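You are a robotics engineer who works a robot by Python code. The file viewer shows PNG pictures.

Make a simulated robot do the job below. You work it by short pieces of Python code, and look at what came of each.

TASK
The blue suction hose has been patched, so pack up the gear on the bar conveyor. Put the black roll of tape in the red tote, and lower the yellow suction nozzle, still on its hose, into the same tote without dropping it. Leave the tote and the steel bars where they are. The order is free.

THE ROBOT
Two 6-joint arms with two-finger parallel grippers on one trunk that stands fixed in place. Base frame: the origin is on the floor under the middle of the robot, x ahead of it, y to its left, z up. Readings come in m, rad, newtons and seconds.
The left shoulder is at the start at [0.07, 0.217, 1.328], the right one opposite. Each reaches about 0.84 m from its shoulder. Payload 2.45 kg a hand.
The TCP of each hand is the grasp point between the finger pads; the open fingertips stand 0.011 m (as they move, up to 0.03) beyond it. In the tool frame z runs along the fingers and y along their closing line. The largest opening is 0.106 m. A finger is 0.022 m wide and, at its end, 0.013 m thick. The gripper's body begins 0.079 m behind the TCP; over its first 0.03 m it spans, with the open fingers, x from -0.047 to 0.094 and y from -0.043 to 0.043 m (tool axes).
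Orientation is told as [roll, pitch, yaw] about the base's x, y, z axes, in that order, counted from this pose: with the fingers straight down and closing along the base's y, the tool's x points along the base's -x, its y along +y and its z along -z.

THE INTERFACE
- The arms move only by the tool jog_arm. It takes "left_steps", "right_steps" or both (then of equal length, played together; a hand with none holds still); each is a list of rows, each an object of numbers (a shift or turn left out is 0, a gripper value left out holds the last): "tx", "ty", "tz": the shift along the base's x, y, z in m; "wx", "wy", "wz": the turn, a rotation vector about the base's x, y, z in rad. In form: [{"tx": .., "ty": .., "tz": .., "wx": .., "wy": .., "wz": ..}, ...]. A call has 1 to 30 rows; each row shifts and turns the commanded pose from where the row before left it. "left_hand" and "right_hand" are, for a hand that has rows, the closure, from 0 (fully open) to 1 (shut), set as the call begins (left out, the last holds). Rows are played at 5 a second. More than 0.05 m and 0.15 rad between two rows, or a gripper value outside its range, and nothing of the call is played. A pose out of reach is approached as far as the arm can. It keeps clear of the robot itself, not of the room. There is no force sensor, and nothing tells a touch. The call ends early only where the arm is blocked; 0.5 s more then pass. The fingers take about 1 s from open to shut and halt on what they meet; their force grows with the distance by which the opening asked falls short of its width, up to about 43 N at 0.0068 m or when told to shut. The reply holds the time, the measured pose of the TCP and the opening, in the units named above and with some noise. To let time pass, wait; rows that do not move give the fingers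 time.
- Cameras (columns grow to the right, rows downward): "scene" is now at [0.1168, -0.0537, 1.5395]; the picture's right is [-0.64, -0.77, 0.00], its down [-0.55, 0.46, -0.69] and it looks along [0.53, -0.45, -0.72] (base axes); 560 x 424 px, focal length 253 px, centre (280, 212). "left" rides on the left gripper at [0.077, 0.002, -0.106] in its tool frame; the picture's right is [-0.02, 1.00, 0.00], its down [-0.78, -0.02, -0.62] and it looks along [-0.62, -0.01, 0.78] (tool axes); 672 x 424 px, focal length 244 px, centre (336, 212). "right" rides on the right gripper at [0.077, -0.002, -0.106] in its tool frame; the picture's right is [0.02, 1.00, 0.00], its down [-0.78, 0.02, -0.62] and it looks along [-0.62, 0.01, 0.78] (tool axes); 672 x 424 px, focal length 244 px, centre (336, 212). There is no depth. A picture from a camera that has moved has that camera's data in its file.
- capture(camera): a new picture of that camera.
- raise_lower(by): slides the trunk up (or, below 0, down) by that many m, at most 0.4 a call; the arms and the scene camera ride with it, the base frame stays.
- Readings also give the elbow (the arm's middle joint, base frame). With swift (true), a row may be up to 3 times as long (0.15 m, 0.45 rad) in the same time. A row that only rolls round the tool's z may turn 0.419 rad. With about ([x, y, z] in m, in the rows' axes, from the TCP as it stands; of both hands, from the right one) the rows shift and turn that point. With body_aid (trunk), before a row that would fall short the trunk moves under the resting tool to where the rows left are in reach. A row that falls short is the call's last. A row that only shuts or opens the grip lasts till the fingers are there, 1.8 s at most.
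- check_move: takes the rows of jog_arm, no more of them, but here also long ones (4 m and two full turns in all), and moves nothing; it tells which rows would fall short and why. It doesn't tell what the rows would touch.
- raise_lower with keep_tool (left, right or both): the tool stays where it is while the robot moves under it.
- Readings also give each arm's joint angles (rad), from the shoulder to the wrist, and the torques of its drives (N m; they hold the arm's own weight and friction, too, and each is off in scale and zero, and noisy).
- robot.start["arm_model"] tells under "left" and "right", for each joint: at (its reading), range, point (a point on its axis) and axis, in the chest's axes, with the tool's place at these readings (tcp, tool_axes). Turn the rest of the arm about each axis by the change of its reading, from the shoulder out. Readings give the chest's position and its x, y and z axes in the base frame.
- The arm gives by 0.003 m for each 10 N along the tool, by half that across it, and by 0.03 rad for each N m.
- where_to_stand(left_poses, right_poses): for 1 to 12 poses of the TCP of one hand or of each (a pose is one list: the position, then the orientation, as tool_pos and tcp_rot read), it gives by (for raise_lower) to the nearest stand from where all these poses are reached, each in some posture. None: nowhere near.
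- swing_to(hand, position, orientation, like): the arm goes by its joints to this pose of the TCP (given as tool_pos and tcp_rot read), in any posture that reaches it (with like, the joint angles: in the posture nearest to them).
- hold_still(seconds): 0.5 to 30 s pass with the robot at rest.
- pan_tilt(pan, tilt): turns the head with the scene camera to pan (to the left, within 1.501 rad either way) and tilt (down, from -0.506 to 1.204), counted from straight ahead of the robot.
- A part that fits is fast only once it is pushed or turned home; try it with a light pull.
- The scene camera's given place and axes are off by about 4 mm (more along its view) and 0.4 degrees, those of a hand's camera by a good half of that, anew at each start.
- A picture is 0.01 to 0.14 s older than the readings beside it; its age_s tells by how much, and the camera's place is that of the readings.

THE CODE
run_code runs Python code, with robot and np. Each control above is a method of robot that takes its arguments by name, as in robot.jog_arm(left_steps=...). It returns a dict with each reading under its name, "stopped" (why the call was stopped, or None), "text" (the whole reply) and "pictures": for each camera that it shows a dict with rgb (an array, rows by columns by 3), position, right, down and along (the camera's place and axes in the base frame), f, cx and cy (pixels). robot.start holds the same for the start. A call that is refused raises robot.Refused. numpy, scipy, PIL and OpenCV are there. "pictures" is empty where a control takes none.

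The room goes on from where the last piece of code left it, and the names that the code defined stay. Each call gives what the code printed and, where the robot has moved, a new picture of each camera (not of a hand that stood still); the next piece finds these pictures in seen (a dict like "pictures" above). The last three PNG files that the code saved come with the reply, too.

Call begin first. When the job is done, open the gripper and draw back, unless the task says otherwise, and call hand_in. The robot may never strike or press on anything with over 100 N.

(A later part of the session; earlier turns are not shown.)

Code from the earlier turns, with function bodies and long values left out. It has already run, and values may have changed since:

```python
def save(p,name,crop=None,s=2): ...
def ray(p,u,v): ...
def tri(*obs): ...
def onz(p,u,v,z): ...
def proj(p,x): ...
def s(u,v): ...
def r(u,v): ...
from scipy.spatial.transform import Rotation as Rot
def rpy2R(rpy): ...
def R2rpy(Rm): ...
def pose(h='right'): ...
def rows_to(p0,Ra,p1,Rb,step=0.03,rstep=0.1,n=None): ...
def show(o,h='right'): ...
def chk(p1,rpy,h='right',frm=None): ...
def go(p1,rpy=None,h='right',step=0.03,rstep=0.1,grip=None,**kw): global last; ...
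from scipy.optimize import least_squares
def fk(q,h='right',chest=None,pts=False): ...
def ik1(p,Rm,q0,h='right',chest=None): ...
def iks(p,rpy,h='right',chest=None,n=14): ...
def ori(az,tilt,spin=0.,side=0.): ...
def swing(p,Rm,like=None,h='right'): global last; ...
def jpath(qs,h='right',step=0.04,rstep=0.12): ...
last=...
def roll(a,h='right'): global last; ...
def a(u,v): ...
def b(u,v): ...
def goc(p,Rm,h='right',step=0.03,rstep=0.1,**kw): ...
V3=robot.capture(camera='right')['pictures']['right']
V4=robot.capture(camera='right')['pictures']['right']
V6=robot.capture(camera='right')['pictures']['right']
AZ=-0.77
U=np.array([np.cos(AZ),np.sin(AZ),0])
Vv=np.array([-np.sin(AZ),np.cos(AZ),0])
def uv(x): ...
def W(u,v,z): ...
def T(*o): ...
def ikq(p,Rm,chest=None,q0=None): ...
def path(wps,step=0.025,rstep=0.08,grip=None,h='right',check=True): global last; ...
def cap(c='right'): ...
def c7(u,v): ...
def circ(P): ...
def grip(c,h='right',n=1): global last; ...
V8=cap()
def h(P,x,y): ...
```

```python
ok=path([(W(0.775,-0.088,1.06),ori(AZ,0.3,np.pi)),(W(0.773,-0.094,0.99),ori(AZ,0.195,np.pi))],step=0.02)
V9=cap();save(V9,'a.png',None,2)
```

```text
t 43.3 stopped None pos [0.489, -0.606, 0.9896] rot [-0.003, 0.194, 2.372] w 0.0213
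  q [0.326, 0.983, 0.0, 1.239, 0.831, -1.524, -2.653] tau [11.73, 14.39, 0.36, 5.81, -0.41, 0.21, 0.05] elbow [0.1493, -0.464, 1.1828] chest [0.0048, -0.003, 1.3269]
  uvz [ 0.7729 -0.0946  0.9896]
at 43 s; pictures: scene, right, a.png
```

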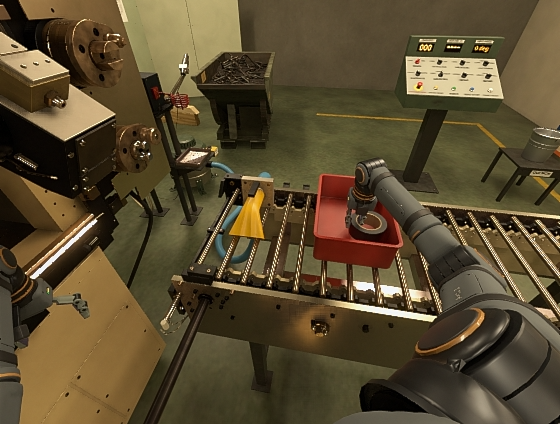

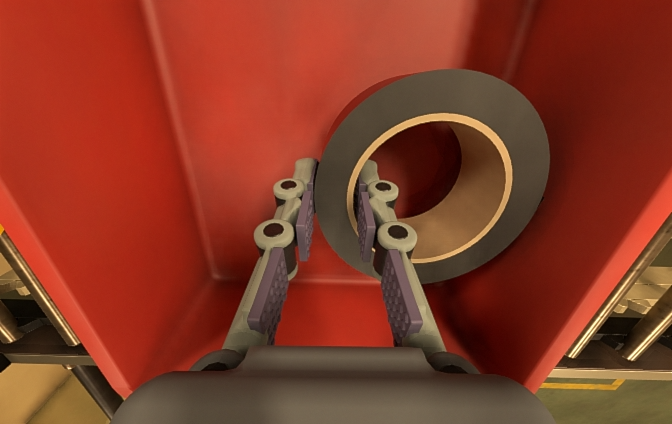

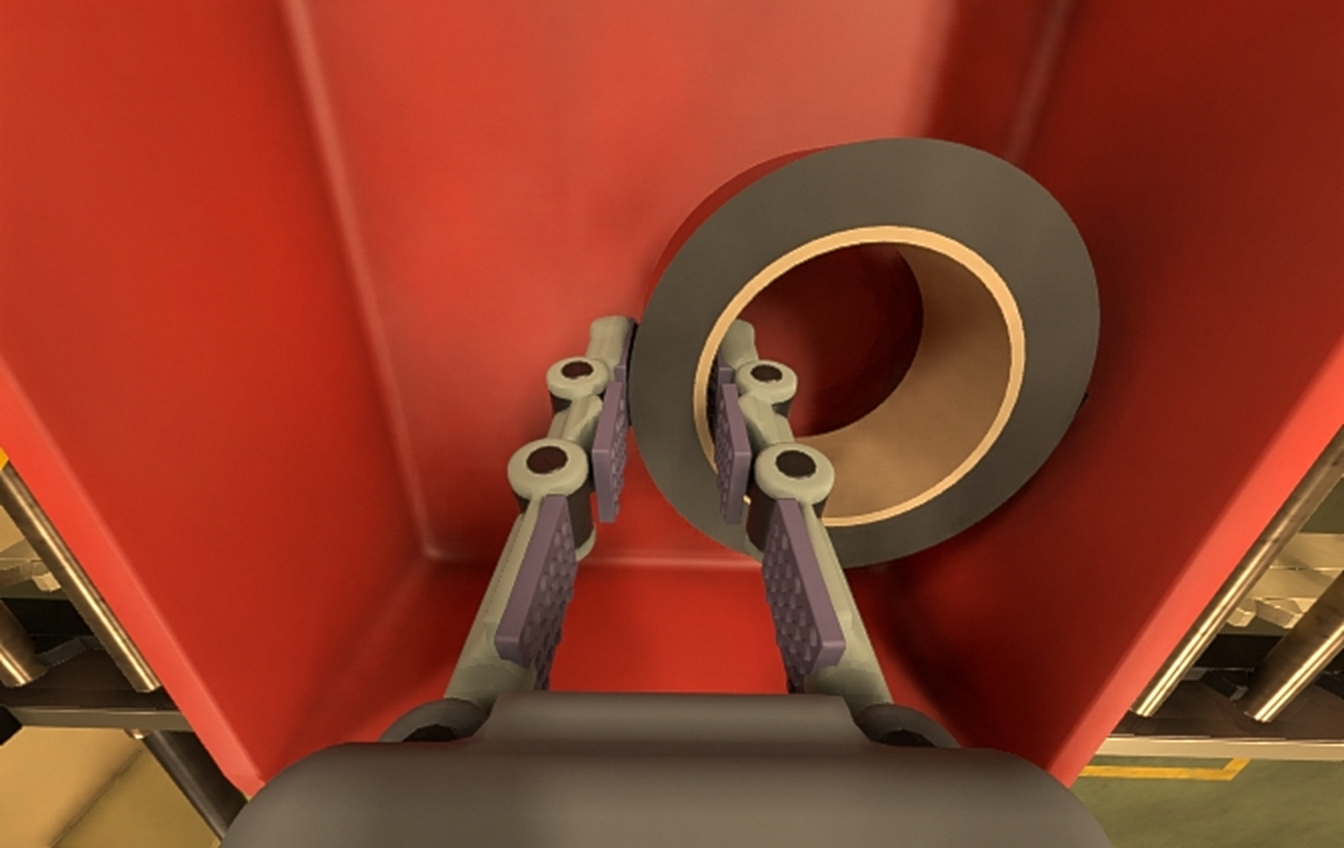

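```python
for z in [0.925,0.92]:
  print([uv(onz(V9,x/2,y/2,z)) for x,y in [(296,10),(424,556),(650,568),(1066,10),(1025,150)]])
def nudge(du=0,dv=0,dz=0,w=(0,0,0),n=1,about=None,pr=True):
    global last
    d=W(du,dv,dz)/n;w=np.array(w,float)/n
    kw={} if about is None else dict(about=[float(x) for x in about])
    last=robot.jog_arm(right_steps=[dict(tx=float(d[0]),ty=float(d[1]),tz=float(d[2]),wx=float(w[0]),wy=float(w[1]),wz=float(w[2]))]*n,**kw)
    if pr: print(uv(last['right_tool_pos']),last['right_tcp_rot'],last['right_gripper_width'],last['right_joint torques'],last['stopped'])
nudge(0,-0.002,-0.014,n=2)
for i in range(4): nudge(dz=-0.003)
```

```text
[array([0.8691, 0.0188, 0.925 ]), array([0.6595, 0.0255, 0.925 ]), array([ 0.6541, -0.0852,  0.925 ]), array([ 0.8738, -0.207 ,  0.925 ]), array([ 0.838 , -0.2076,  0.925 ])]
[array([0.8701, 0.0219, 0.92  ]), array([0.6549, 0.0287, 0.92  ]), array([ 0.6494, -0.085 ,  0.92  ]), array([ 0.875 , -0.2101,  0.92  ]), array([ 0.8382, -0.2108,  0.92  ])]
[ 0.7726 -0.0952  0.9752] [-0.006, 0.197, 2.371] 0.0213 [11.69, 14.17, 0.36, 5.92, -0.27, 0.28, 0.04] None
[ 0.7729 -0.0951  0.9712] [-0.004, 0.197, 2.372] 0.0213 [12.27, 13.8, 0.36, 5.77, -0.33, 0.35, 0.03] None
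[ 0.7729 -0.0936  0.9703] [-0.004, 0.197, 2.372] 0.0213 [12.42, 13.52, 0.31, 5.59, -0.43, 0.29, 0.04] None
[ 0.7738 -0.0959  0.9663] [-0.004, 0.197, 2.372] 0.0213 [12.65, 13.37, 0.27, 5.7, -0.39, 0.25, 0.01] None
[ 0.7718 -0.0949  0.9655] [-0.003, 0.197, 2.372] 0.0213 [11.16, 13.11, 0.37, 5.76, -0.28, 0.32, 0.07] None
at 47 s; pictures: scene, right
```

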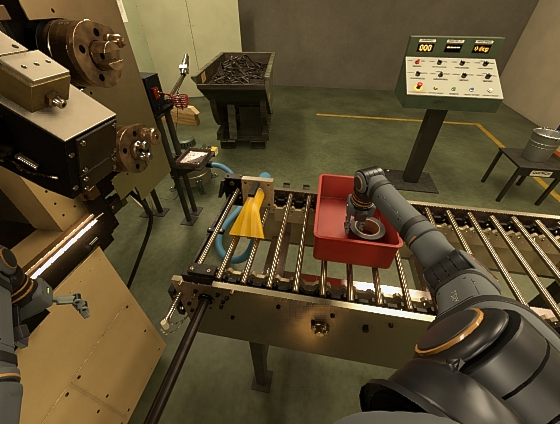

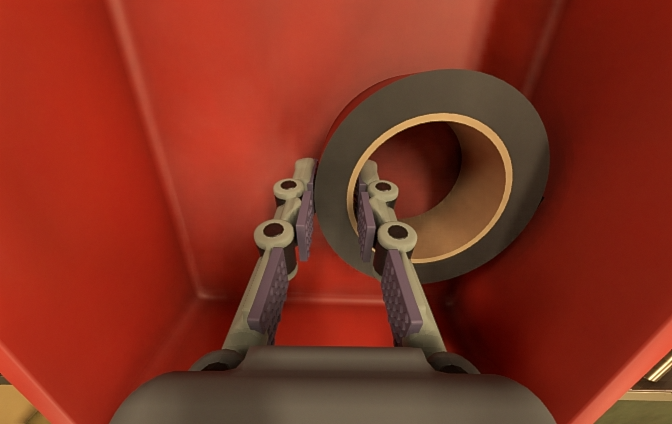

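```python
nudge(dz=-0.002)
grip(0.72);grip(0.55)
path([(W(0.773,-0.095,1.03),ori(AZ,0.25,np.pi)),(W(0.80,-0.07,1.13),ori(AZ,0.6,np.pi))],step=0.02)
V10=cap();save(V10,'a.png',None,2)
```

```text
[ 0.7699 -0.0948  0.9648] [-0.004, 0.197, 2.372] 0.0213 [10.0, 11.37, 0.45, 4.28, -0.28, -0.08, -0.01] None
t 48.7 stopped None pos [0.4872, -0.6047, 0.9622] rot [-0.005, 0.193, 2.371] w 0.03
  q [0.312, 0.944, 0.0, 1.196, 0.803, -1.475, -2.674] tau [10.79, 13.4, 0.25, 5.48, -0.25, 0.31, 0.06] elbow [0.152, -0.4571, 1.1724] chest [0.0054, -0.0025, 1.3277]
t 49.3 stopped None pos [0.4871, -0.6047, 0.9617] rot [-0.005, 0.193, 2.371] w 0.0476
  q [0.312, 0.944, 0.0, 1.194, 0.801, -1.475, -2.676] tau [11.25, 12.64, 0.17, 5.28, -0.16, 0.25, 0.04] elbow [0.152, -0.4571, 1.1724] chest [0.0055, -0.0025, 1.3277]
t 52.4 stopped None pos [0.5261, -0.6083, 1.1301] rot [-0.003, 0.597, 2.369] w 0.0476
  q [0.204, 1.288, 0.0, 1.599, 0.869, -1.354, -2.34] tau [10.04, 13.92, 0.25, 2.67, -0.56, 0.66, 0.07] elbow [0.1158, -0.504, 1.2496] chest [0.0054, -0.0025, 1.3277]
  uvz [ 0.8012 -0.0705  1.1301]
at 52 s; pictures: scene, right, a.png
```

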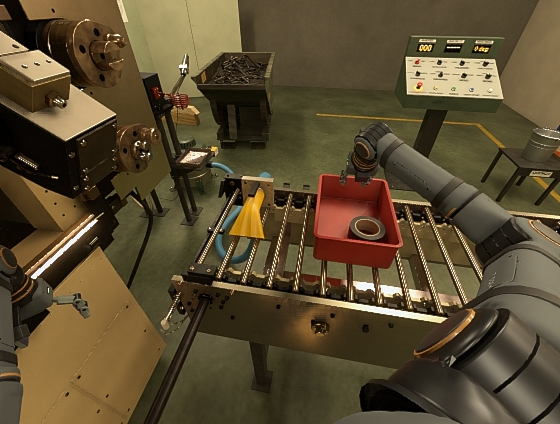

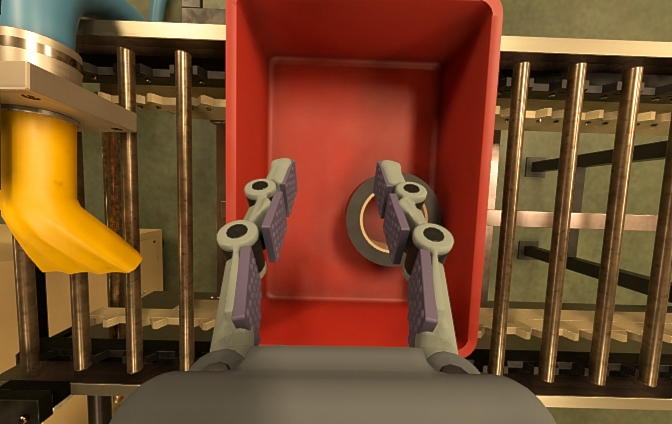

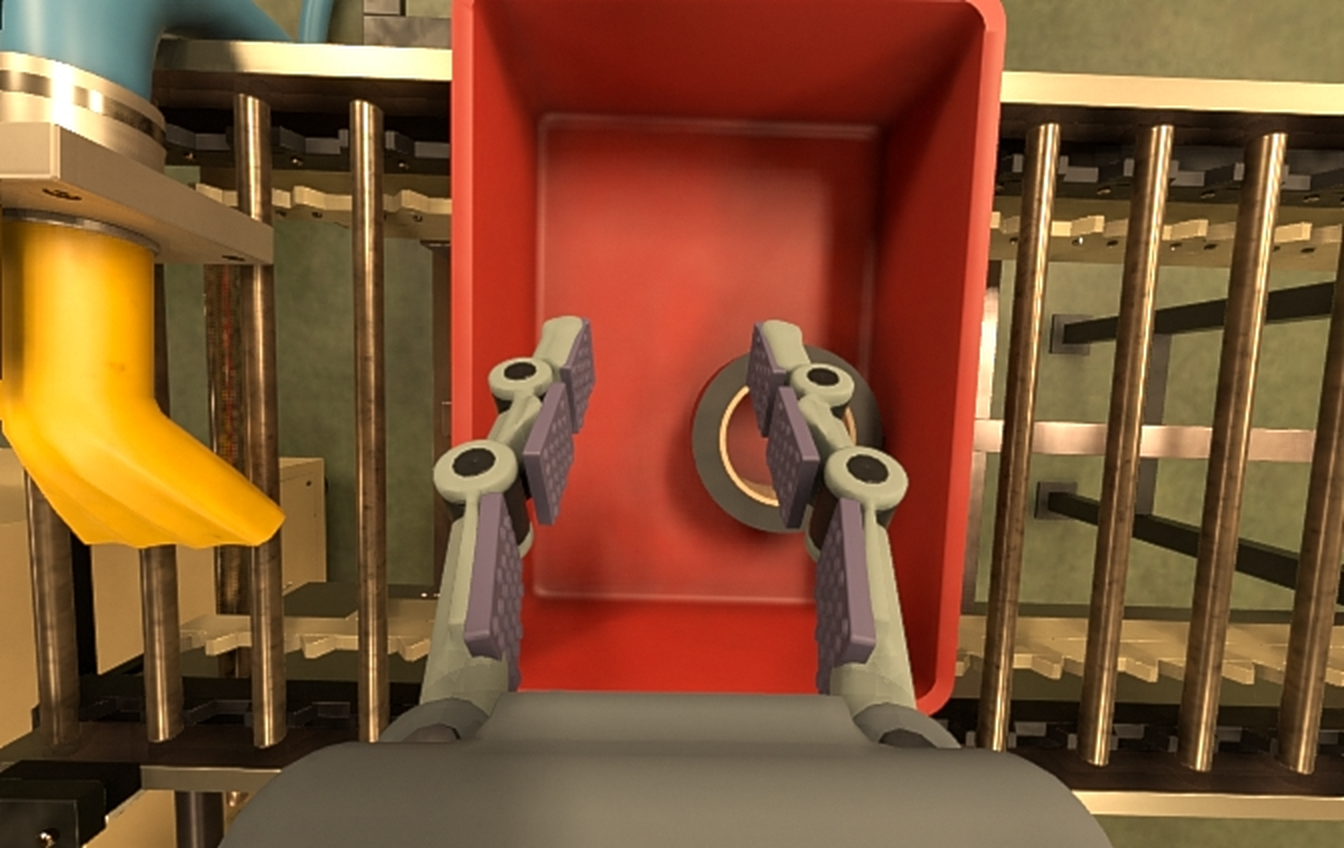

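```python
path([(W(0.80,0.10,1.15),ori(AZ,0.85,np.pi)),(W(0.78,0.259,1.13),ori(AZ,1.0,np.pi))],grip=0.45)
pl,Rl=pose('left')
for ch in [1.327,1.27,1.25]:
    print(ch,ik1(pl,Rl,last['left_joint angles'],'left',ch))
V11=cap();save(V11,'a.png',(186,0,486,330),3.2)
```

```text
t 56.4 stopped None pos [0.7395, -0.3555, 1.1282] rot [0.008, 1.002, 2.375] w 0.0585
  q [0.78, 0.028, 0.0, 1.232, -0.641, -1.243, -2.423] tau [19.75, 0.97, 0.29, 8.15, -0.91, 1.04, 0.08] elbow [0.3014, -0.2255, 1.1382] chest [0.0049, 0.0002, 1.3272]
  uvz [0.7784 0.2596 1.1282]
1.327 (array([ 8.95838184e-01,  7.32156425e-05,  0.00000000e+00,  8.67118572e-01,
       -3.12012973e-03, -1.76391778e+00, -9.23703889e-05]), np.float64(8.036822022368145e-11))
1.27 (array([ 9.44801088e-01,  7.00079166e-05,  0.00000000e+00,  9.57820440e-01,
       -3.24305344e-03, -1.90358186e+00, -5.47272094e-04]), np.float64(2.887520467923028e-12))
1.25 (array([ 9.69520078e-01,  6.93618626e-05,  0.00000000e+00,  9.76480970e-01,
       -3.29641922e-03, -1.94696116e+00, -6.96635883e-04]), np.float64(5.23457010198316e-11))
at 56 s; pictures: scene, right, a.png
```

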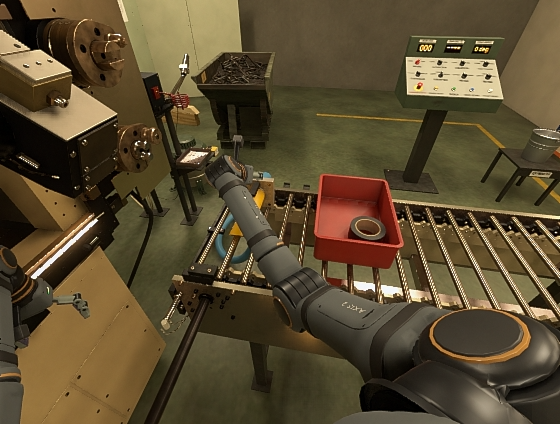

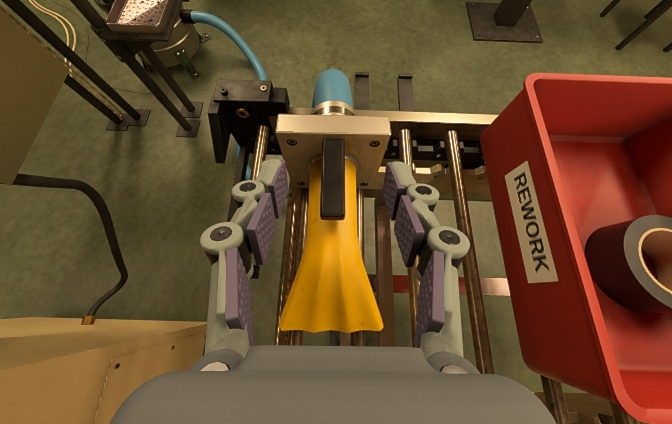

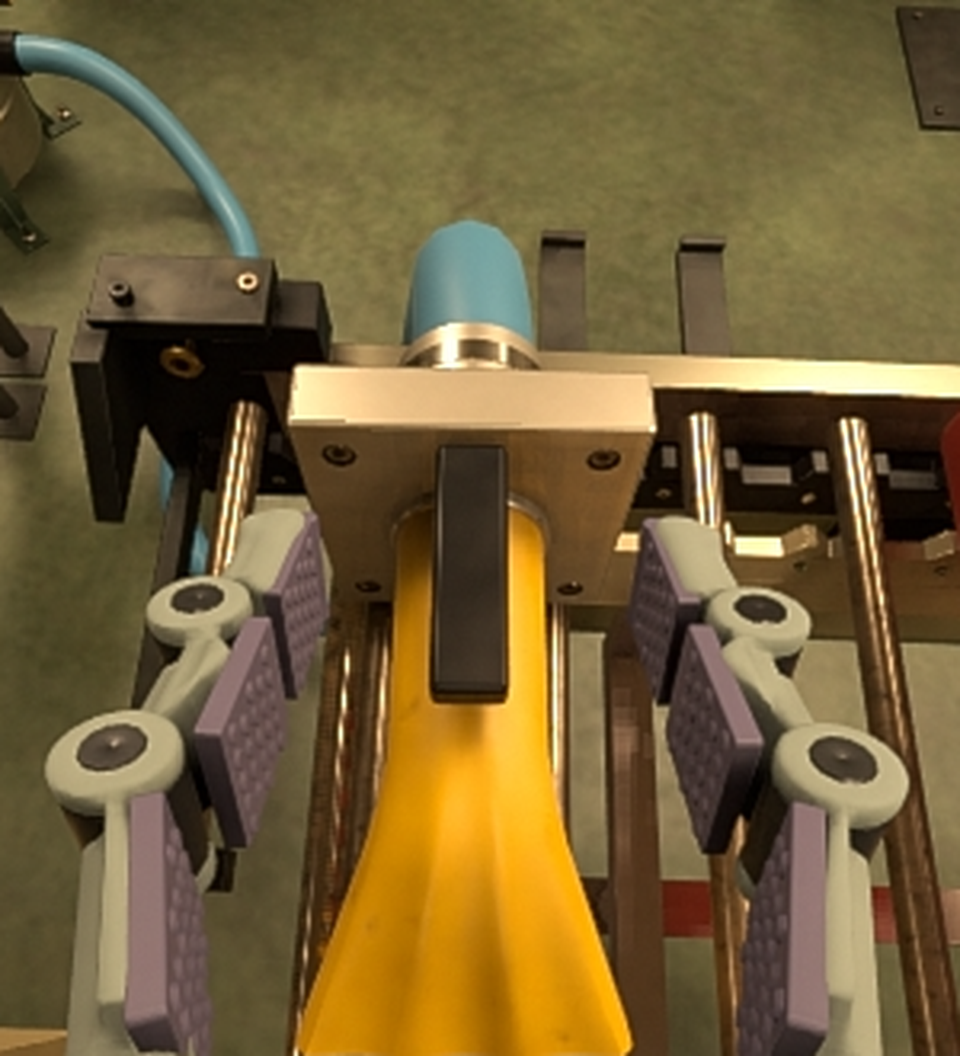

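```python
last=robot.raise_lower(by=-0.06,keep_tool='both');show(last);show(last,'left')
path([(W(0.825,0.26,1.075),ori(AZ,1.08,np.pi))],step=0.02)
V12=cap();save(V12,'a.png',(186,0,486,330),3.2)
```

```text
t 58.1 stopped None pos [0.7397, -0.3577, 1.1289] rot [0.008, 1.002, 2.375] w 0.0585
  q [0.871, 0.03, 0.0, 1.267, -0.618, -1.34, -2.501] tau [19.41, 0.38, 0.31, 7.81, -0.83, 1.12, 0.08] elbow [0.3162, -0.2245, 1.0998] chest [0.0045, 0.0001, 1.2687]
t 58.1 stopped None pos [0.6404, 0.2157, 0.9789] rot [0.003, 0.001, 0.001] w 0.1058
  q [0.918, -0.002, 0.0, 1.016, -0.002, -1.932, 0.0] tau [19.98, -0.08, 1.44, 7.17, -0.01, 0.22, 0.04] elbow [0.3234, 0.2143, 1.1118] chest [0.0045, 0.0001, 1.2687]
t 60.2 stopped None pos [0.7748, -0.3877, 1.075] rot [0.0, 1.08, 2.372] w 0.0585
  q [0.885, 0.075, 0.0, 1.012, -0.679, -1.073, -2.344] tau [20.97, 0.46, 0.28, 8.4, -0.93, 0.93, 0.06] elbow [0.3166, -0.2378, 1.1028] chest [0.0047, -0.0, 1.2687]
  uvz [0.8261 0.261  1.075 ]
at 60 s; pictures: scene, right, a.png
```

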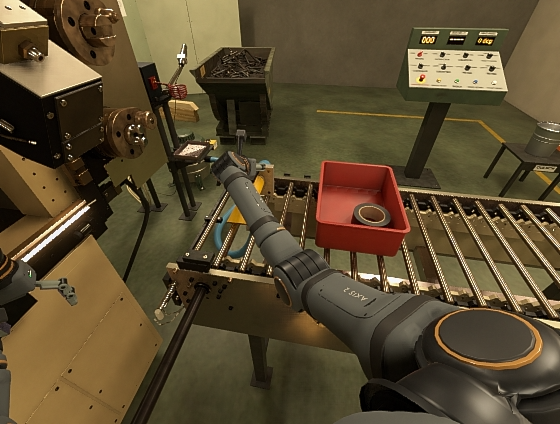

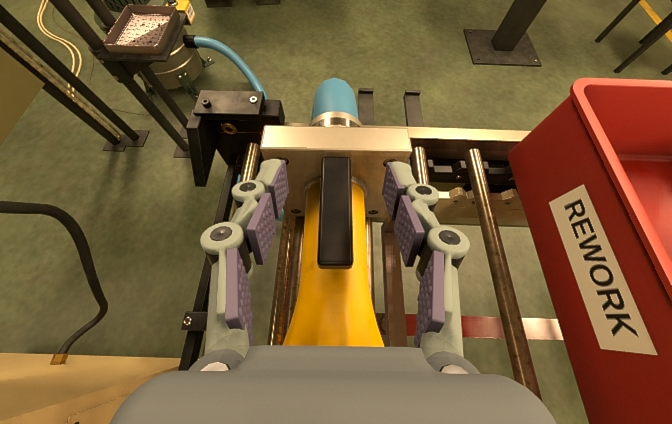

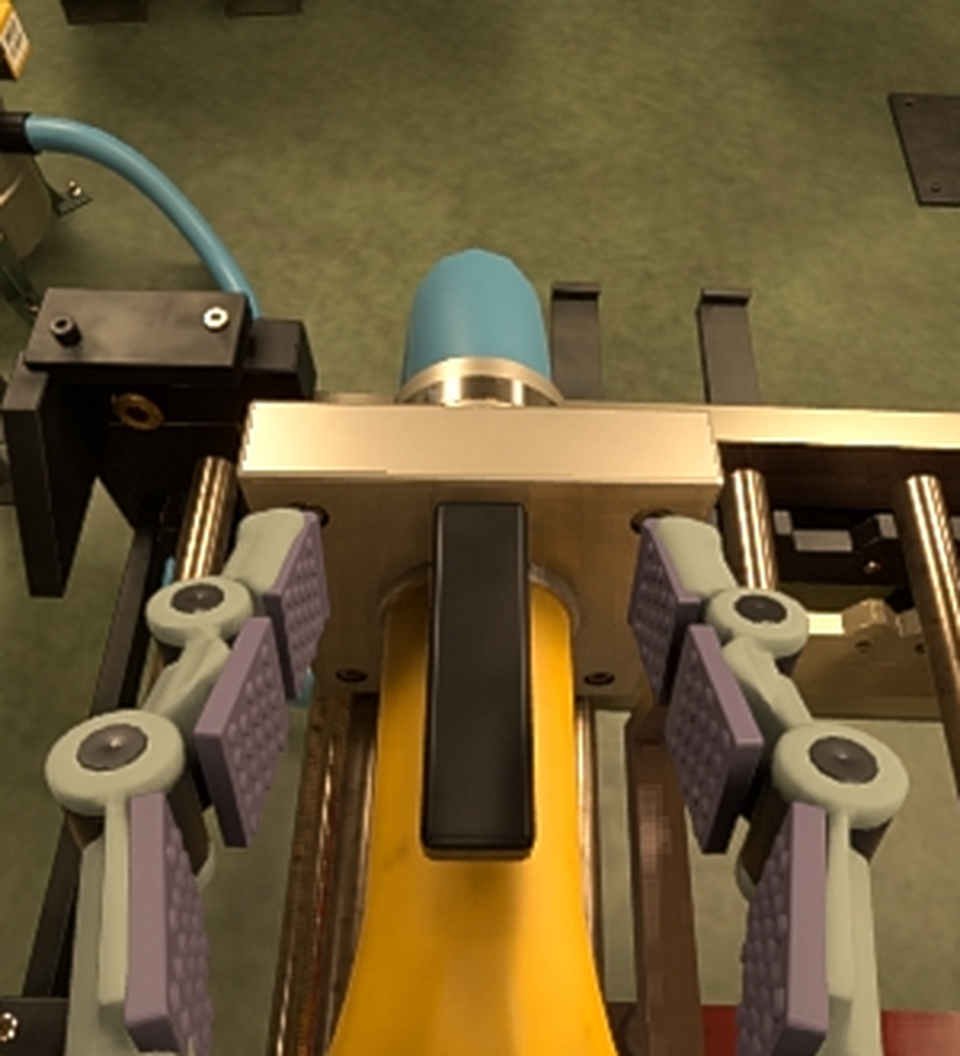

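```python
def k(P,x,y): return (P,186+x/3.2,y/3.2)
print('base L',T(k(V12,436,504),k(V11,438,447),b(316,635)))
print('base R',T(k(V12,526,505),k(V11,506,448),b(389,644)))
print('end L',T(k(V12,422,846),k(V11,431,691),b(263,928),h(V4,74,712)))
print('end R',T(k(V12,535,848),k(V11,509,693),b(346,936),h(V4,114,715),h(V3,516,576)))
print('plate front L',T(k(V12,238,477),k(V11,288,424),b(158,597),h(V4,29,542)))
print('plate front R',T(k(V12,722,484),k(V11,655,431),b(556,648),h(V3,595,430),h(V10,53,178)))
for z in [1.033,1.037]:
    print([uv(onz(V12,186+x/3.2,y/3.2,z)) for x,y in [(436,504),(526,505),(422,846),(535,848),(238,477),(722,484)]])
```

```text
base L (array([0.888 , 0.2722, 1.0317]), array([ 0.827 , -0.4227,  1.0317]), [0.0001, 0.0001, 0.0])
base R (array([0.8881, 0.2498, 1.0319]), array([ 0.8115, -0.4389,  1.0319]), [0.0002, 0.0, 0.0003])
end L (array([0.8029, 0.2721, 1.0336]), array([ 0.7658, -0.3636,  1.0336]), [0.0008, 0.0004, 0.0018, 0.0027])
end R (array([0.8033, 0.2492, 1.0348]), array([ 0.7502, -0.3803,  1.0348]), [0.0015, 0.0011, 0.0015, 0.0016, 0.0024])
plate front L (array([0.8923, 0.3209, 1.0355]), array([ 0.864 , -0.3908,  1.0355]), [0.0005, 0.0005, 0.0012, 0.0008])
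plate front R (array([0.8937, 0.2004, 1.0345]), array([ 0.7811, -0.4782,  1.0345]), [0.0001, 0.0005, 0.0002, 0.0024, 0.002])
[array([0.8868, 0.2721, 1.033 ]), array([0.8872, 0.2498, 1.033 ]), array([0.8022, 0.2721, 1.033 ]), array([0.8021, 0.2489, 1.033 ]), array([0.8938, 0.322 , 1.033 ]), array([0.8949, 0.1999, 1.033 ])]
[array([0.884 , 0.2719, 1.037 ]), array([0.8842, 0.2501, 1.037 ]), array([0.8013, 0.2718, 1.037 ]), array([0.8013, 0.2492, 1.037 ]), array([0.8907, 0.3206, 1.037 ]), array([0.8918, 0.2015, 1.037 ])]
at 60 s; pictures: none, as the robot has not moved
```

```python
path([(W(0.846,0.261,1.05),ori(AZ,1.08,np.pi)),(W(0.853,0.261,1.0315),ori(AZ,1.08,np.pi))],step=0.012)
V13=cap();save(V13,'a.png',(186,50,486,350),3.2)
for i in range(3):
    last=robot.hold_still(seconds=0.5);print(last['right_joint torques'],uv(last['right_tool_pos']))
```

```text
t 62.3 stopped None pos [0.7932, -0.4049, 1.0322] rot [0.0, 1.08, 2.37] w 0.0585
  q [0.948, 0.099, 0.0, 0.763, -0.735, -0.918, -2.215] tau [21.65, 1.03, 0.36, 8.79, -0.97, 0.87, 0.07] elbow [0.3262, -0.2464, 1.1226] chest [0.0047, -0.0001, 1.2687]
  uvz [0.8513 0.2615 1.0322]
[21.01, 1.36, 0.33, 9.05, -0.86, 0.8, 0.05] [0.8515 0.2616 1.0319]
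[21.04, 1.19, 0.28, 9.0, -0.88, 0.8, 0.05] [0.8516 0.2615 1.0318]
[21.21, 1.18, 0.39, 8.9, -0.87, 0.79, 0.04] [0.8516 0.2615 1.0318]
at 64 s; pictures: scene, right, a.png
```

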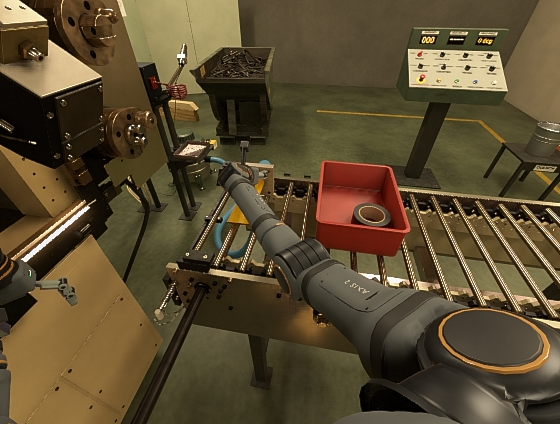

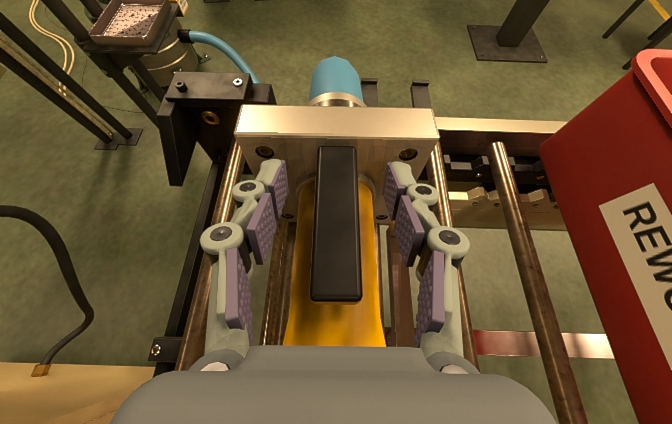

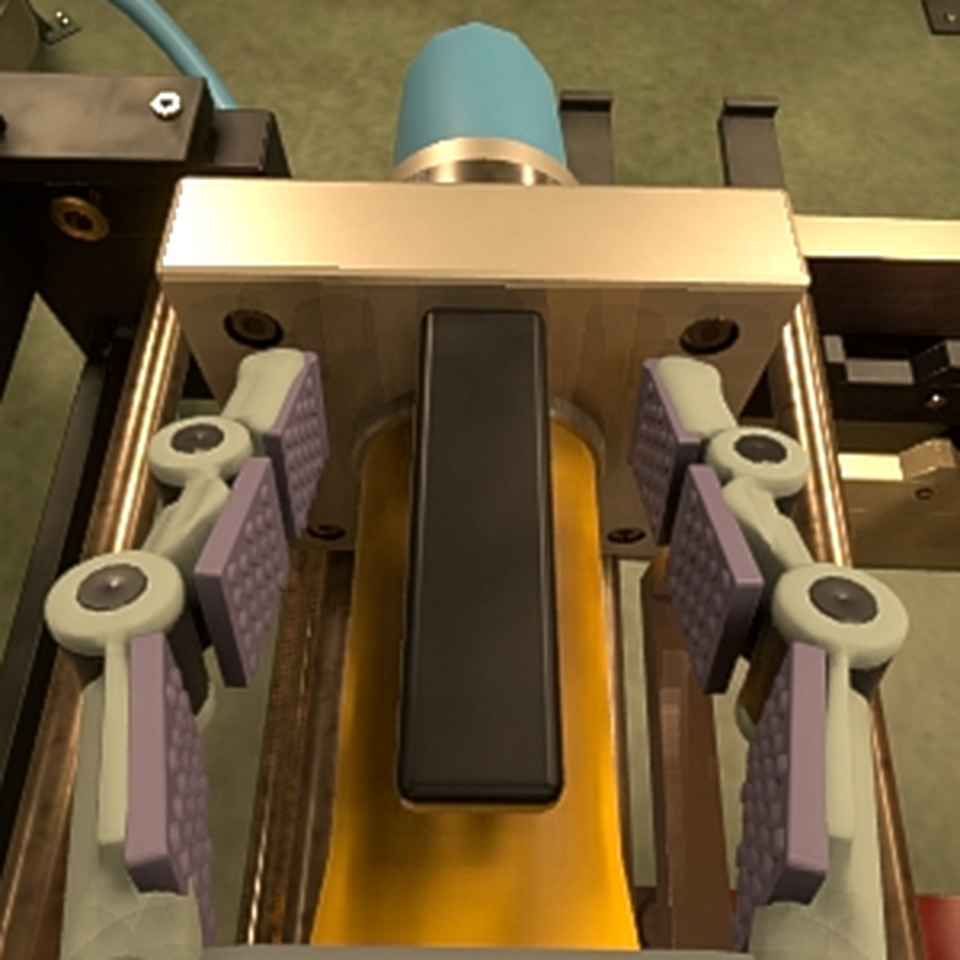

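```python
nudge(du=0.002,dz=-0.0005)
grip(0.72);grip(1.0)
G1=cap();PG1=pose();save(G1,'a.png',(186,0,486,350),2.8)
for i in range(4): nudge(dz=0.005)
G2=cap();save(G2,'b.png',(186,0,486,350),2.8)
```

```text
[0.8539 0.2604 1.0308] [0.0, 1.08, 2.37] 0.0585 [21.79, 0.93, 0.26, 8.85, -0.96, 0.87, 0.07] None
t 65.3 stopped None pos [0.7945, -0.4075, 1.031] rot [0.0, 1.08, 2.372] w 0.0296
  q [0.958, 0.101, 0.0, 0.742, -0.737, -0.909, -2.21] tau [21.26, 1.63, 0.28, 9.0, -0.89, 0.8, 0.04] elbow [0.3307, -0.2485, 1.1226] chest [0.0048, -0.0001, 1.2687]
t 66.3 stopped None pos [0.7945, -0.4075, 1.0312] rot [0.002, 1.08, 2.374] w 0.0237
  q [0.96, 0.103, 0.0, 0.74, -0.735, -0.911, -2.211] tau [21.24, 1.24, 0.26, 9.12, -0.88, 0.85, 0.04] elbow [0.3307, -0.2485, 1.1226] chest [0.0048, -0.0001, 1.2687]
[0.8553 0.2609 1.0312] [0.001, 1.064, 2.377] 0.0237 [26.72, 2.0, 0.31, 12.7, -1.75, 1.73, -0.01] None
[0.8558 0.2608 1.037 ] [0.003, 1.057, 2.376] 0.0237 [31.71, 2.17, 0.29, 16.15, -2.86, 2.91, 0.09] None
[0.8543 0.262  1.0471] [0.002, 1.076, 2.382] 0.0237 [31.24, 3.24, 0.3, 16.32, -2.81, 2.79, 0.03] None
[0.854  0.2622 1.0514] [0.0, 1.075, 2.381] 0.0237 [31.31, 3.34, 0.26, 16.33, -2.97, 2.94, 0.06] None
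at 70 s; pictures: scene, right, a.png, b.png
```

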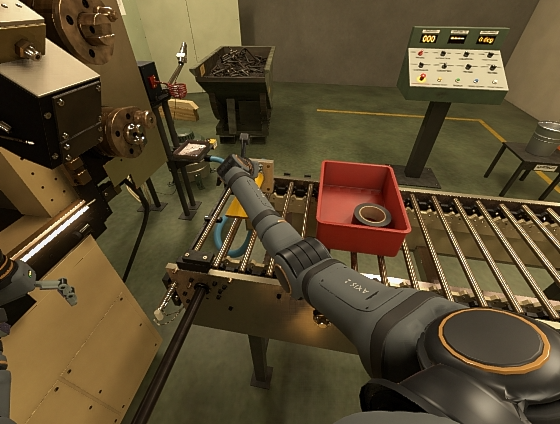

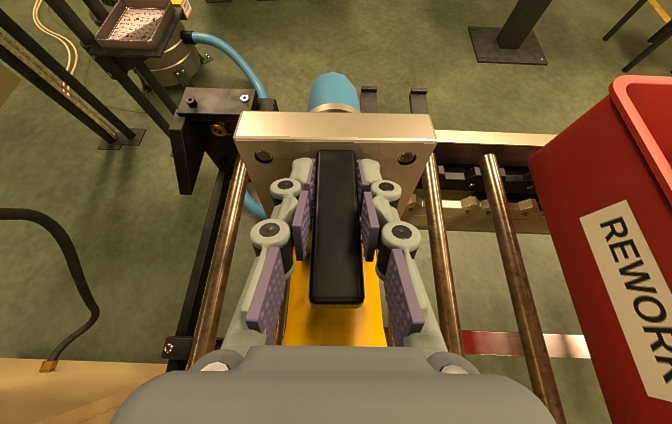

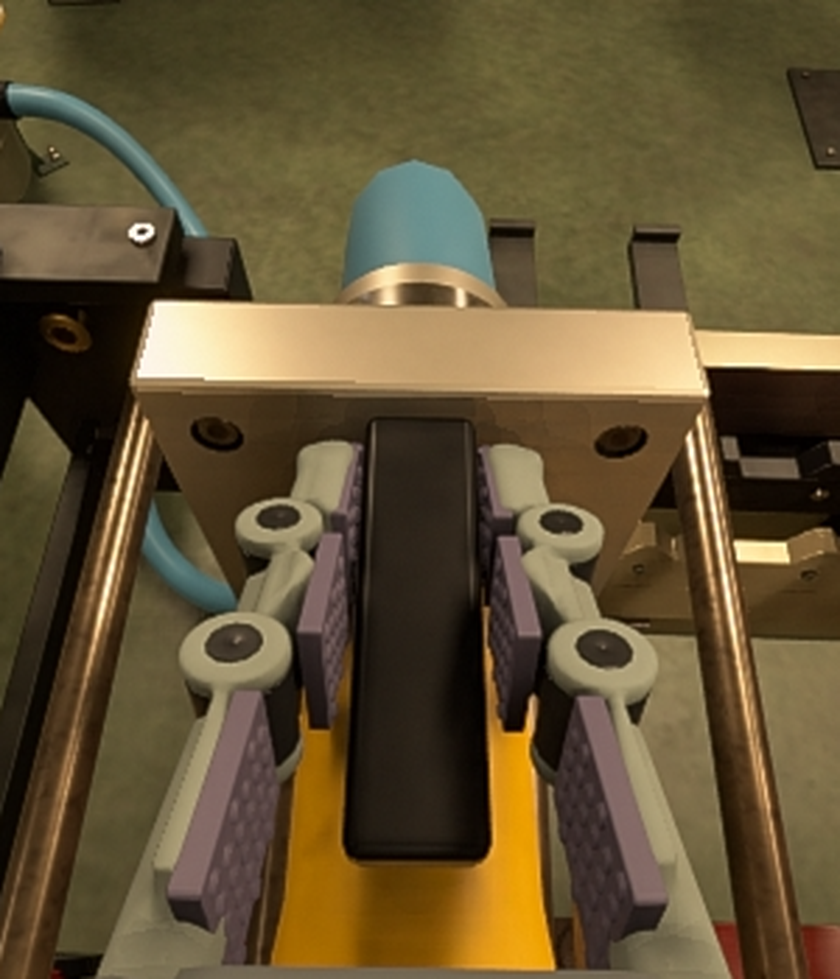

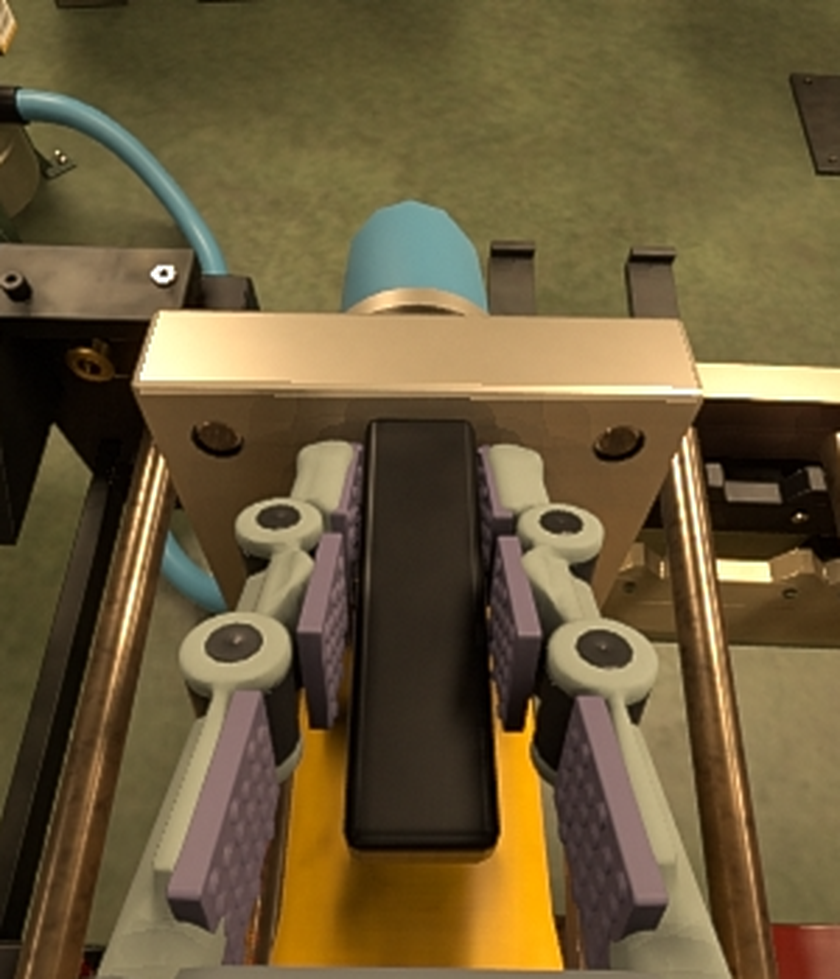

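```python
last=robot.hold_still(seconds=2);show(last)
G3=cap();save(G3,'b.png',(186,0,486,350),2.8)
import cv2
def flow(A,B,pts):
    a_=cv2.cvtColor(np.asarray(A['rgb']).astype(np.uint8),cv2.COLOR_RGB2GRAY);b_=cv2.cvtColor(np.asarray(B['rgb']).astype(np.uint8),cv2.COLOR_RGB2GRAY)
    p=np.array(pts,np.float32).reshape(-1,1,2)
    q,st,er=cv2.calcOpticalFlowPyrLK(a_,b_,p,None,winSize=(13,13),maxLevel=2)
    return (q-p).reshape(-1,2).round(2)
pts=[(186+x/2.8,y/2.8) for x,y in [(217,438),(619,442),(348,843),(497,845),(410,203),(410,290)]]
print(flow(G2,G3,pts))
save(cap('scene'),'a.png',(160,110,420,300),4)
```

```text
t 71.8 stopped None pos [0.7955, -0.4064, 1.0512] rot [0.002, 1.078, 2.381] w 0.0237
  q [0.951, 0.105, 0.0, 0.827, -0.691, -0.965, -2.281] tau [31.68, 3.07, 0.38, 16.07, -2.9, 2.94, 0.06] elbow [0.3304, -0.2486, 1.1221] chest [0.0098, -0.0025, 1.2692]
[[-0.07  0.04]
 [-0.08  0.09]
 [ 0.19 -0.07]
 [-0.1  -0.04]
 [-0.4  -0.23]
 [ 0.82  0.12]]
at 72 s; pictures: scene, b.png, a.png
```

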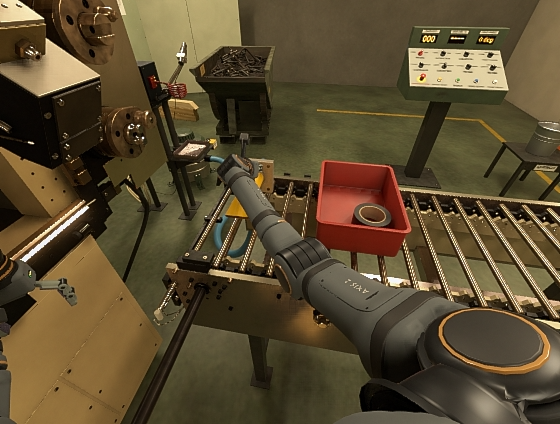

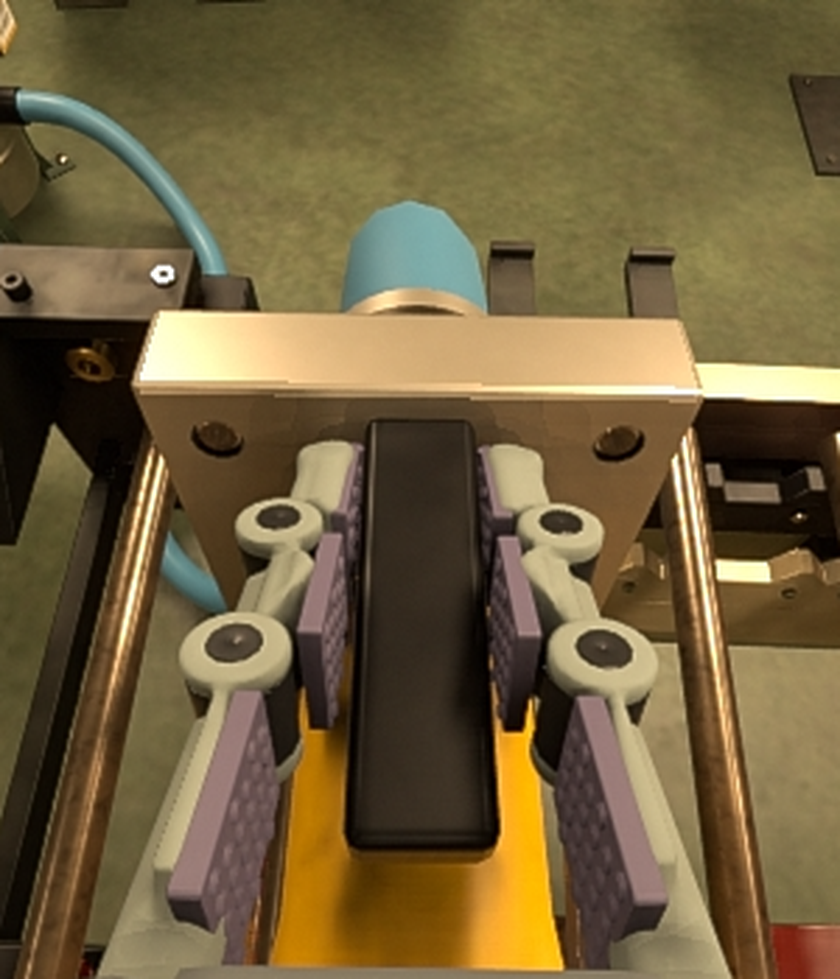

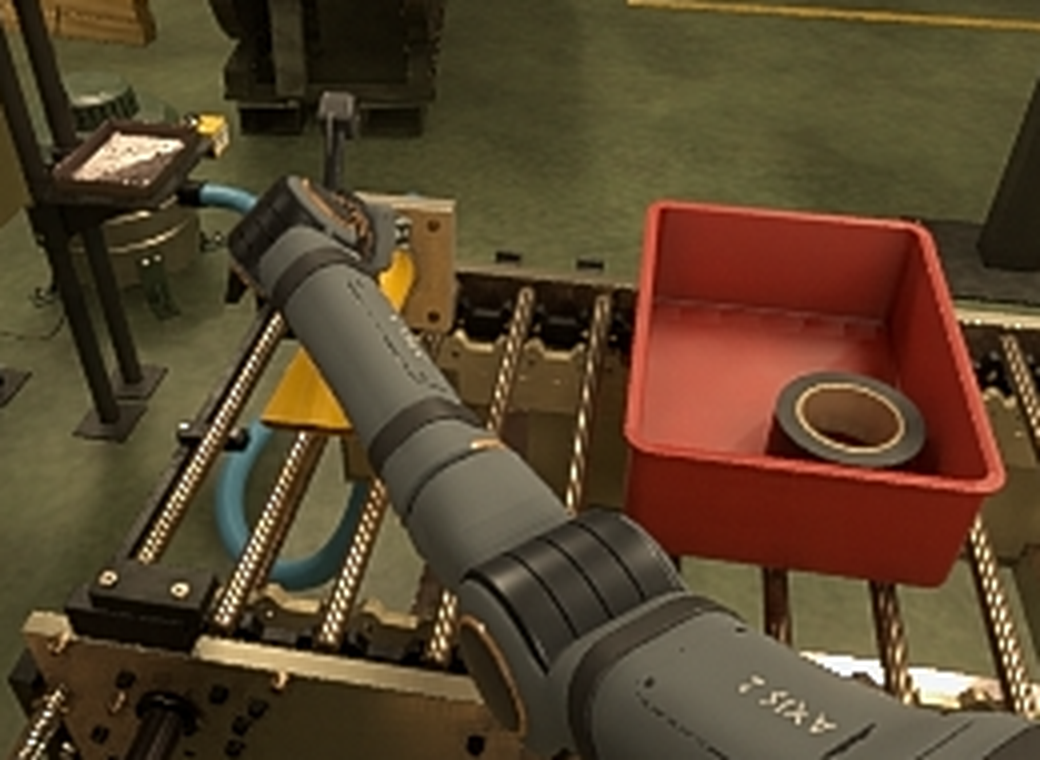

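```python
def m(x,y): return (186+x/2.8,y/2.8)
def onu(P,x,y,u):
    o,d=ray(P,x,y);return o+d*(u-o@U)/(d@U)
F2=[m(132,385),m(709,396),m(151,301),m(690,313),m(346,853),m(488,855),m(217,433),m(621,440),m(370,420),m(474,421)]
F3=[onz(G1,*F2[0],1.035),onz(G1,*F2[1],1.035),onz(G1,*F2[2],1.0335),onz(G1,*F2[3],1.0335),onz(G1,*F2[4],1.0335),onz(G1,*F2[5],1.0335),onu(G1,*F2[6],0.8905),onu(G1,*F2[7],0.8905),onz(G1,*F2[8],1.032),onz(G1,*F2[9],1.032)]
F3=np.array(F3);print([uv(x) for x in F3])
KEY={'tipL':W(0.697,0.322,0.922),'tipR':W(0.697,0.198,0.922),'plate_botR_f':W(0.885,0.199,0.919),'plate_botR_b':W(0.909,0.199,0.919),'plate_botL_b':W(0.909,0.321,0.919),'clamp_end':W(0.96,0.26,0.975)}
C0=W(0.866,0.261,1.025)
def projf(p,X):
    d=X-p['position'];w=d@p['along']
    return np.c_[p['cx']+p['f']*(d@p['right'])/w,p['cy']+p['f']*(d@p['down'])/w]
TR={'img':G1,'pts':np.array(F2)}
def track(P,pr=True,update=True,pts=None):
    if pts is None: pts=TR['pts']+flow(TR['img'],P,TR['pts'])
    # camera-frame pose relative to G1
    def cam(p): return np.array([p['right'],p['down'],p['along']]).T,np.array(p['position'])
    Ra,ta=cam(G1);Rb,tb=cam(P)
    def tf(x,X):
        Y=(X-C0)@Rot.from_rotvec(x[:3]).as_matrix().T+C0+x[3:]
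        return (Y-ta)@Ra@Rb.T+tb
    def f(x): return np.r_[(projf(P,tf(x,F3))-pts).ravel()]
    s_=least_squares(f,np.zeros(6),loss='soft_l1',f_scale=0.5);x=s_.x
    if update: TR['img']=P;TR['pts']=projf(P,tf(x,F3))
    Rw=Rb@Ra.T@Rot.from_rotvec(x[:3]).as_matrix();ax=Rw@U;lat=Rw@Vv
    if pr:
        print('in hand rot(u,v,z) deg',np.degrees(uv(x[:3])).round(1),'shift mm',(uv(x[3:])*1000).round(1),'res',np.abs(s_.fun).max().round(1))
        print(' world: rear-up %.1f yaw %.1f roll %.1f'%(np.degrees(np.arcsin(ax[2])),np.degrees(np.arctan2(ax@Vv,ax@U)),np.degrees(np.arcsin(lat[2]))),{k_:uv(tf(x,v_[None])[0]).round(3).tolist() for k_,v_ in KEY.items()})
    return x
track(G2);track(G3)
nudge(dz=0.02,n=3);G4=cap();track(G4)
```

```text
[array([0.8917, 0.3208, 1.035 ]), array([0.8922, 0.2006, 1.035 ]), array([0.9165, 0.3217, 1.0335]), array([0.9169, 0.2004, 1.0335]), array([0.8016, 0.2718, 1.0335]), array([0.8016, 0.2494, 1.0335]), array([0.8905, 0.3068, 1.0209]), array([0.8905, 0.2154, 1.0216]), array([0.8864, 0.2716, 1.032 ]), array([0.8868, 0.2498, 1.032 ])]
in hand rot(u,v,z) deg [0.3 3.6 0.4] shift mm [ 0.  -0.2 -0.1] res 29.3
 world: rear-up -4.0 yaw 0.7 roll 0.5 {'tipL': [0.69, 0.321, 0.955], 'tipR': [0.691, 0.197, 0.954], 'plate_botR_f': [0.879, 0.2, 0.938], 'plate_botR_b': [0.903, 0.201, 0.937], 'plate_botL_b': [0.901, 0.323, 0.938], 'clamp_end': [0.957, 0.262, 0.989]}
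in hand rot(u,v,z) deg [0.3 3.2 0.4] shift mm [ 0.1 -0.2 -0.4] res 0.3
 world: rear-up -3.6 yaw 0.7 roll 0.4 {'tipL': [0.691, 0.321, 0.953], 'tipR': [0.692, 0.197, 0.952], 'plate_botR_f': [0.88, 0.2, 0.938], 'plate_botR_b': [0.904, 0.201, 0.936], 'plate_botL_b': [0.902, 0.323, 0.937], 'clamp_end': [0.957, 0.262, 0.99]}
[0.8534 0.2624 1.0722] [-0.009, 1.077, 2.367] 0.0237 [31.85, 3.39, 0.34, 16.45, -3.1, 3.18, 0.08] None
in hand rot(u,v,z) deg [0.5 6.2 0.6] shift mm [ 0.1 -0.1  0.2] res 8.4
 world: rear-up -6.5 yaw 0.7 roll 0.8 {'tipL': [0.686, 0.322, 0.984], 'tipR': [0.687, 0.198, 0.982], 'plate_botR_f': [0.873, 0.202, 0.958], 'plate_botR_b': [0.897, 0.202, 0.955], 'plate_botL_b': [0.896, 0.324, 0.957], 'clamp_end': [0.954, 0.263, 1.006]}
at 73 s; pictures: scene, right
```

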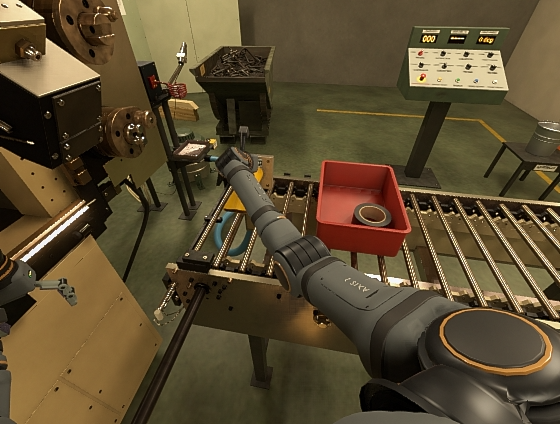

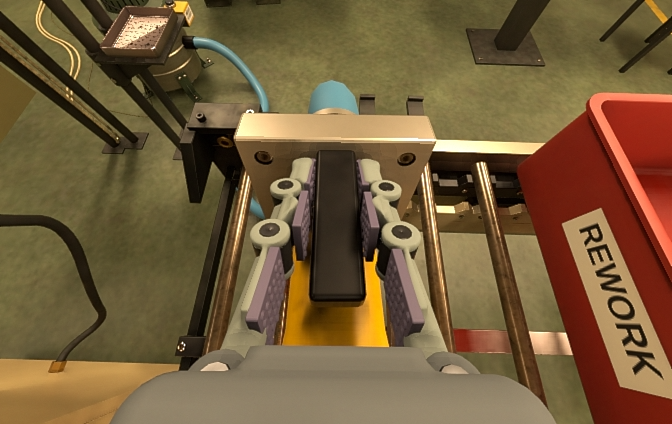

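```python
for i in range(3):
    nudge(dz=0.02,n=4);G=cap();x=track(G)
    if np.abs(x[3:]).max()>0.004: break
save(G,'b.png',(186,0,486,350),2.8)
```

```text
[0.8529 0.2615 1.0914] [-0.009, 1.075, 2.367] 0.0237 [32.74, 2.64, 0.35, 16.22, -3.1, 3.34, 0.11] None
in hand rot(u,v,z) deg [0.6 5.9 0.6] shift mm [ 0.2 -0.1 -0.1] res 7.5
 world: rear-up -6.1 yaw 0.7 roll 0.9 {'tipL': [0.686, 0.322, 1.002], 'tipR': [0.688, 0.198, 1.0], 'plate_botR_f': [0.874, 0.201, 0.977], 'plate_botR_b': [0.898, 0.201, 0.974], 'plate_botL_b': [0.897, 0.323, 0.976], 'clamp_end': [0.954, 0.262, 1.026]}
[0.8518 0.2629 1.1117] [-0.009, 1.075, 2.367] 0.0237 [33.04, 3.28, 0.37, 16.47, -3.1, 3.39, 0.03] None
in hand rot(u,v,z) deg [1.  6.4 0.6] shift mm [0.1 0.  0.2] res 23.9
 world: rear-up -6.6 yaw 0.7 roll 1.2 {'tipL': [0.686, 0.322, 1.023], 'tipR': [0.687, 0.198, 1.021], 'plate_botR_f': [0.873, 0.202, 0.996], 'plate_botR_b': [0.897, 0.202, 0.993], 'plate_botL_b': [0.896, 0.324, 0.996], 'clamp_end': [0.954, 0.262, 1.044]}
[0.8519 0.2603 1.1325] [-0.009, 1.075, 2.367] 0.0237 [32.27, 2.71, 0.28, 16.27, -2.95, 3.49, 0.03] None
in hand rot(u,v,z) deg [1.  6.5 0.6] shift mm [0.1 0.  0.2] res 0.2
 world: rear-up -6.7 yaw 0.7 roll 1.4 {'tipL': [0.686, 0.323, 1.045], 'tipR': [0.687, 0.199, 1.042], 'plate_botR_f': [0.873, 0.202, 1.017], 'plate_botR_b': [0.897, 0.202, 1.014], 'plate_botL_b': [0.896, 0.324, 1.017], 'clamp_end': [0.954, 0.263, 1.065]}
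at 77 s; pictures: scene, right, b.png
```

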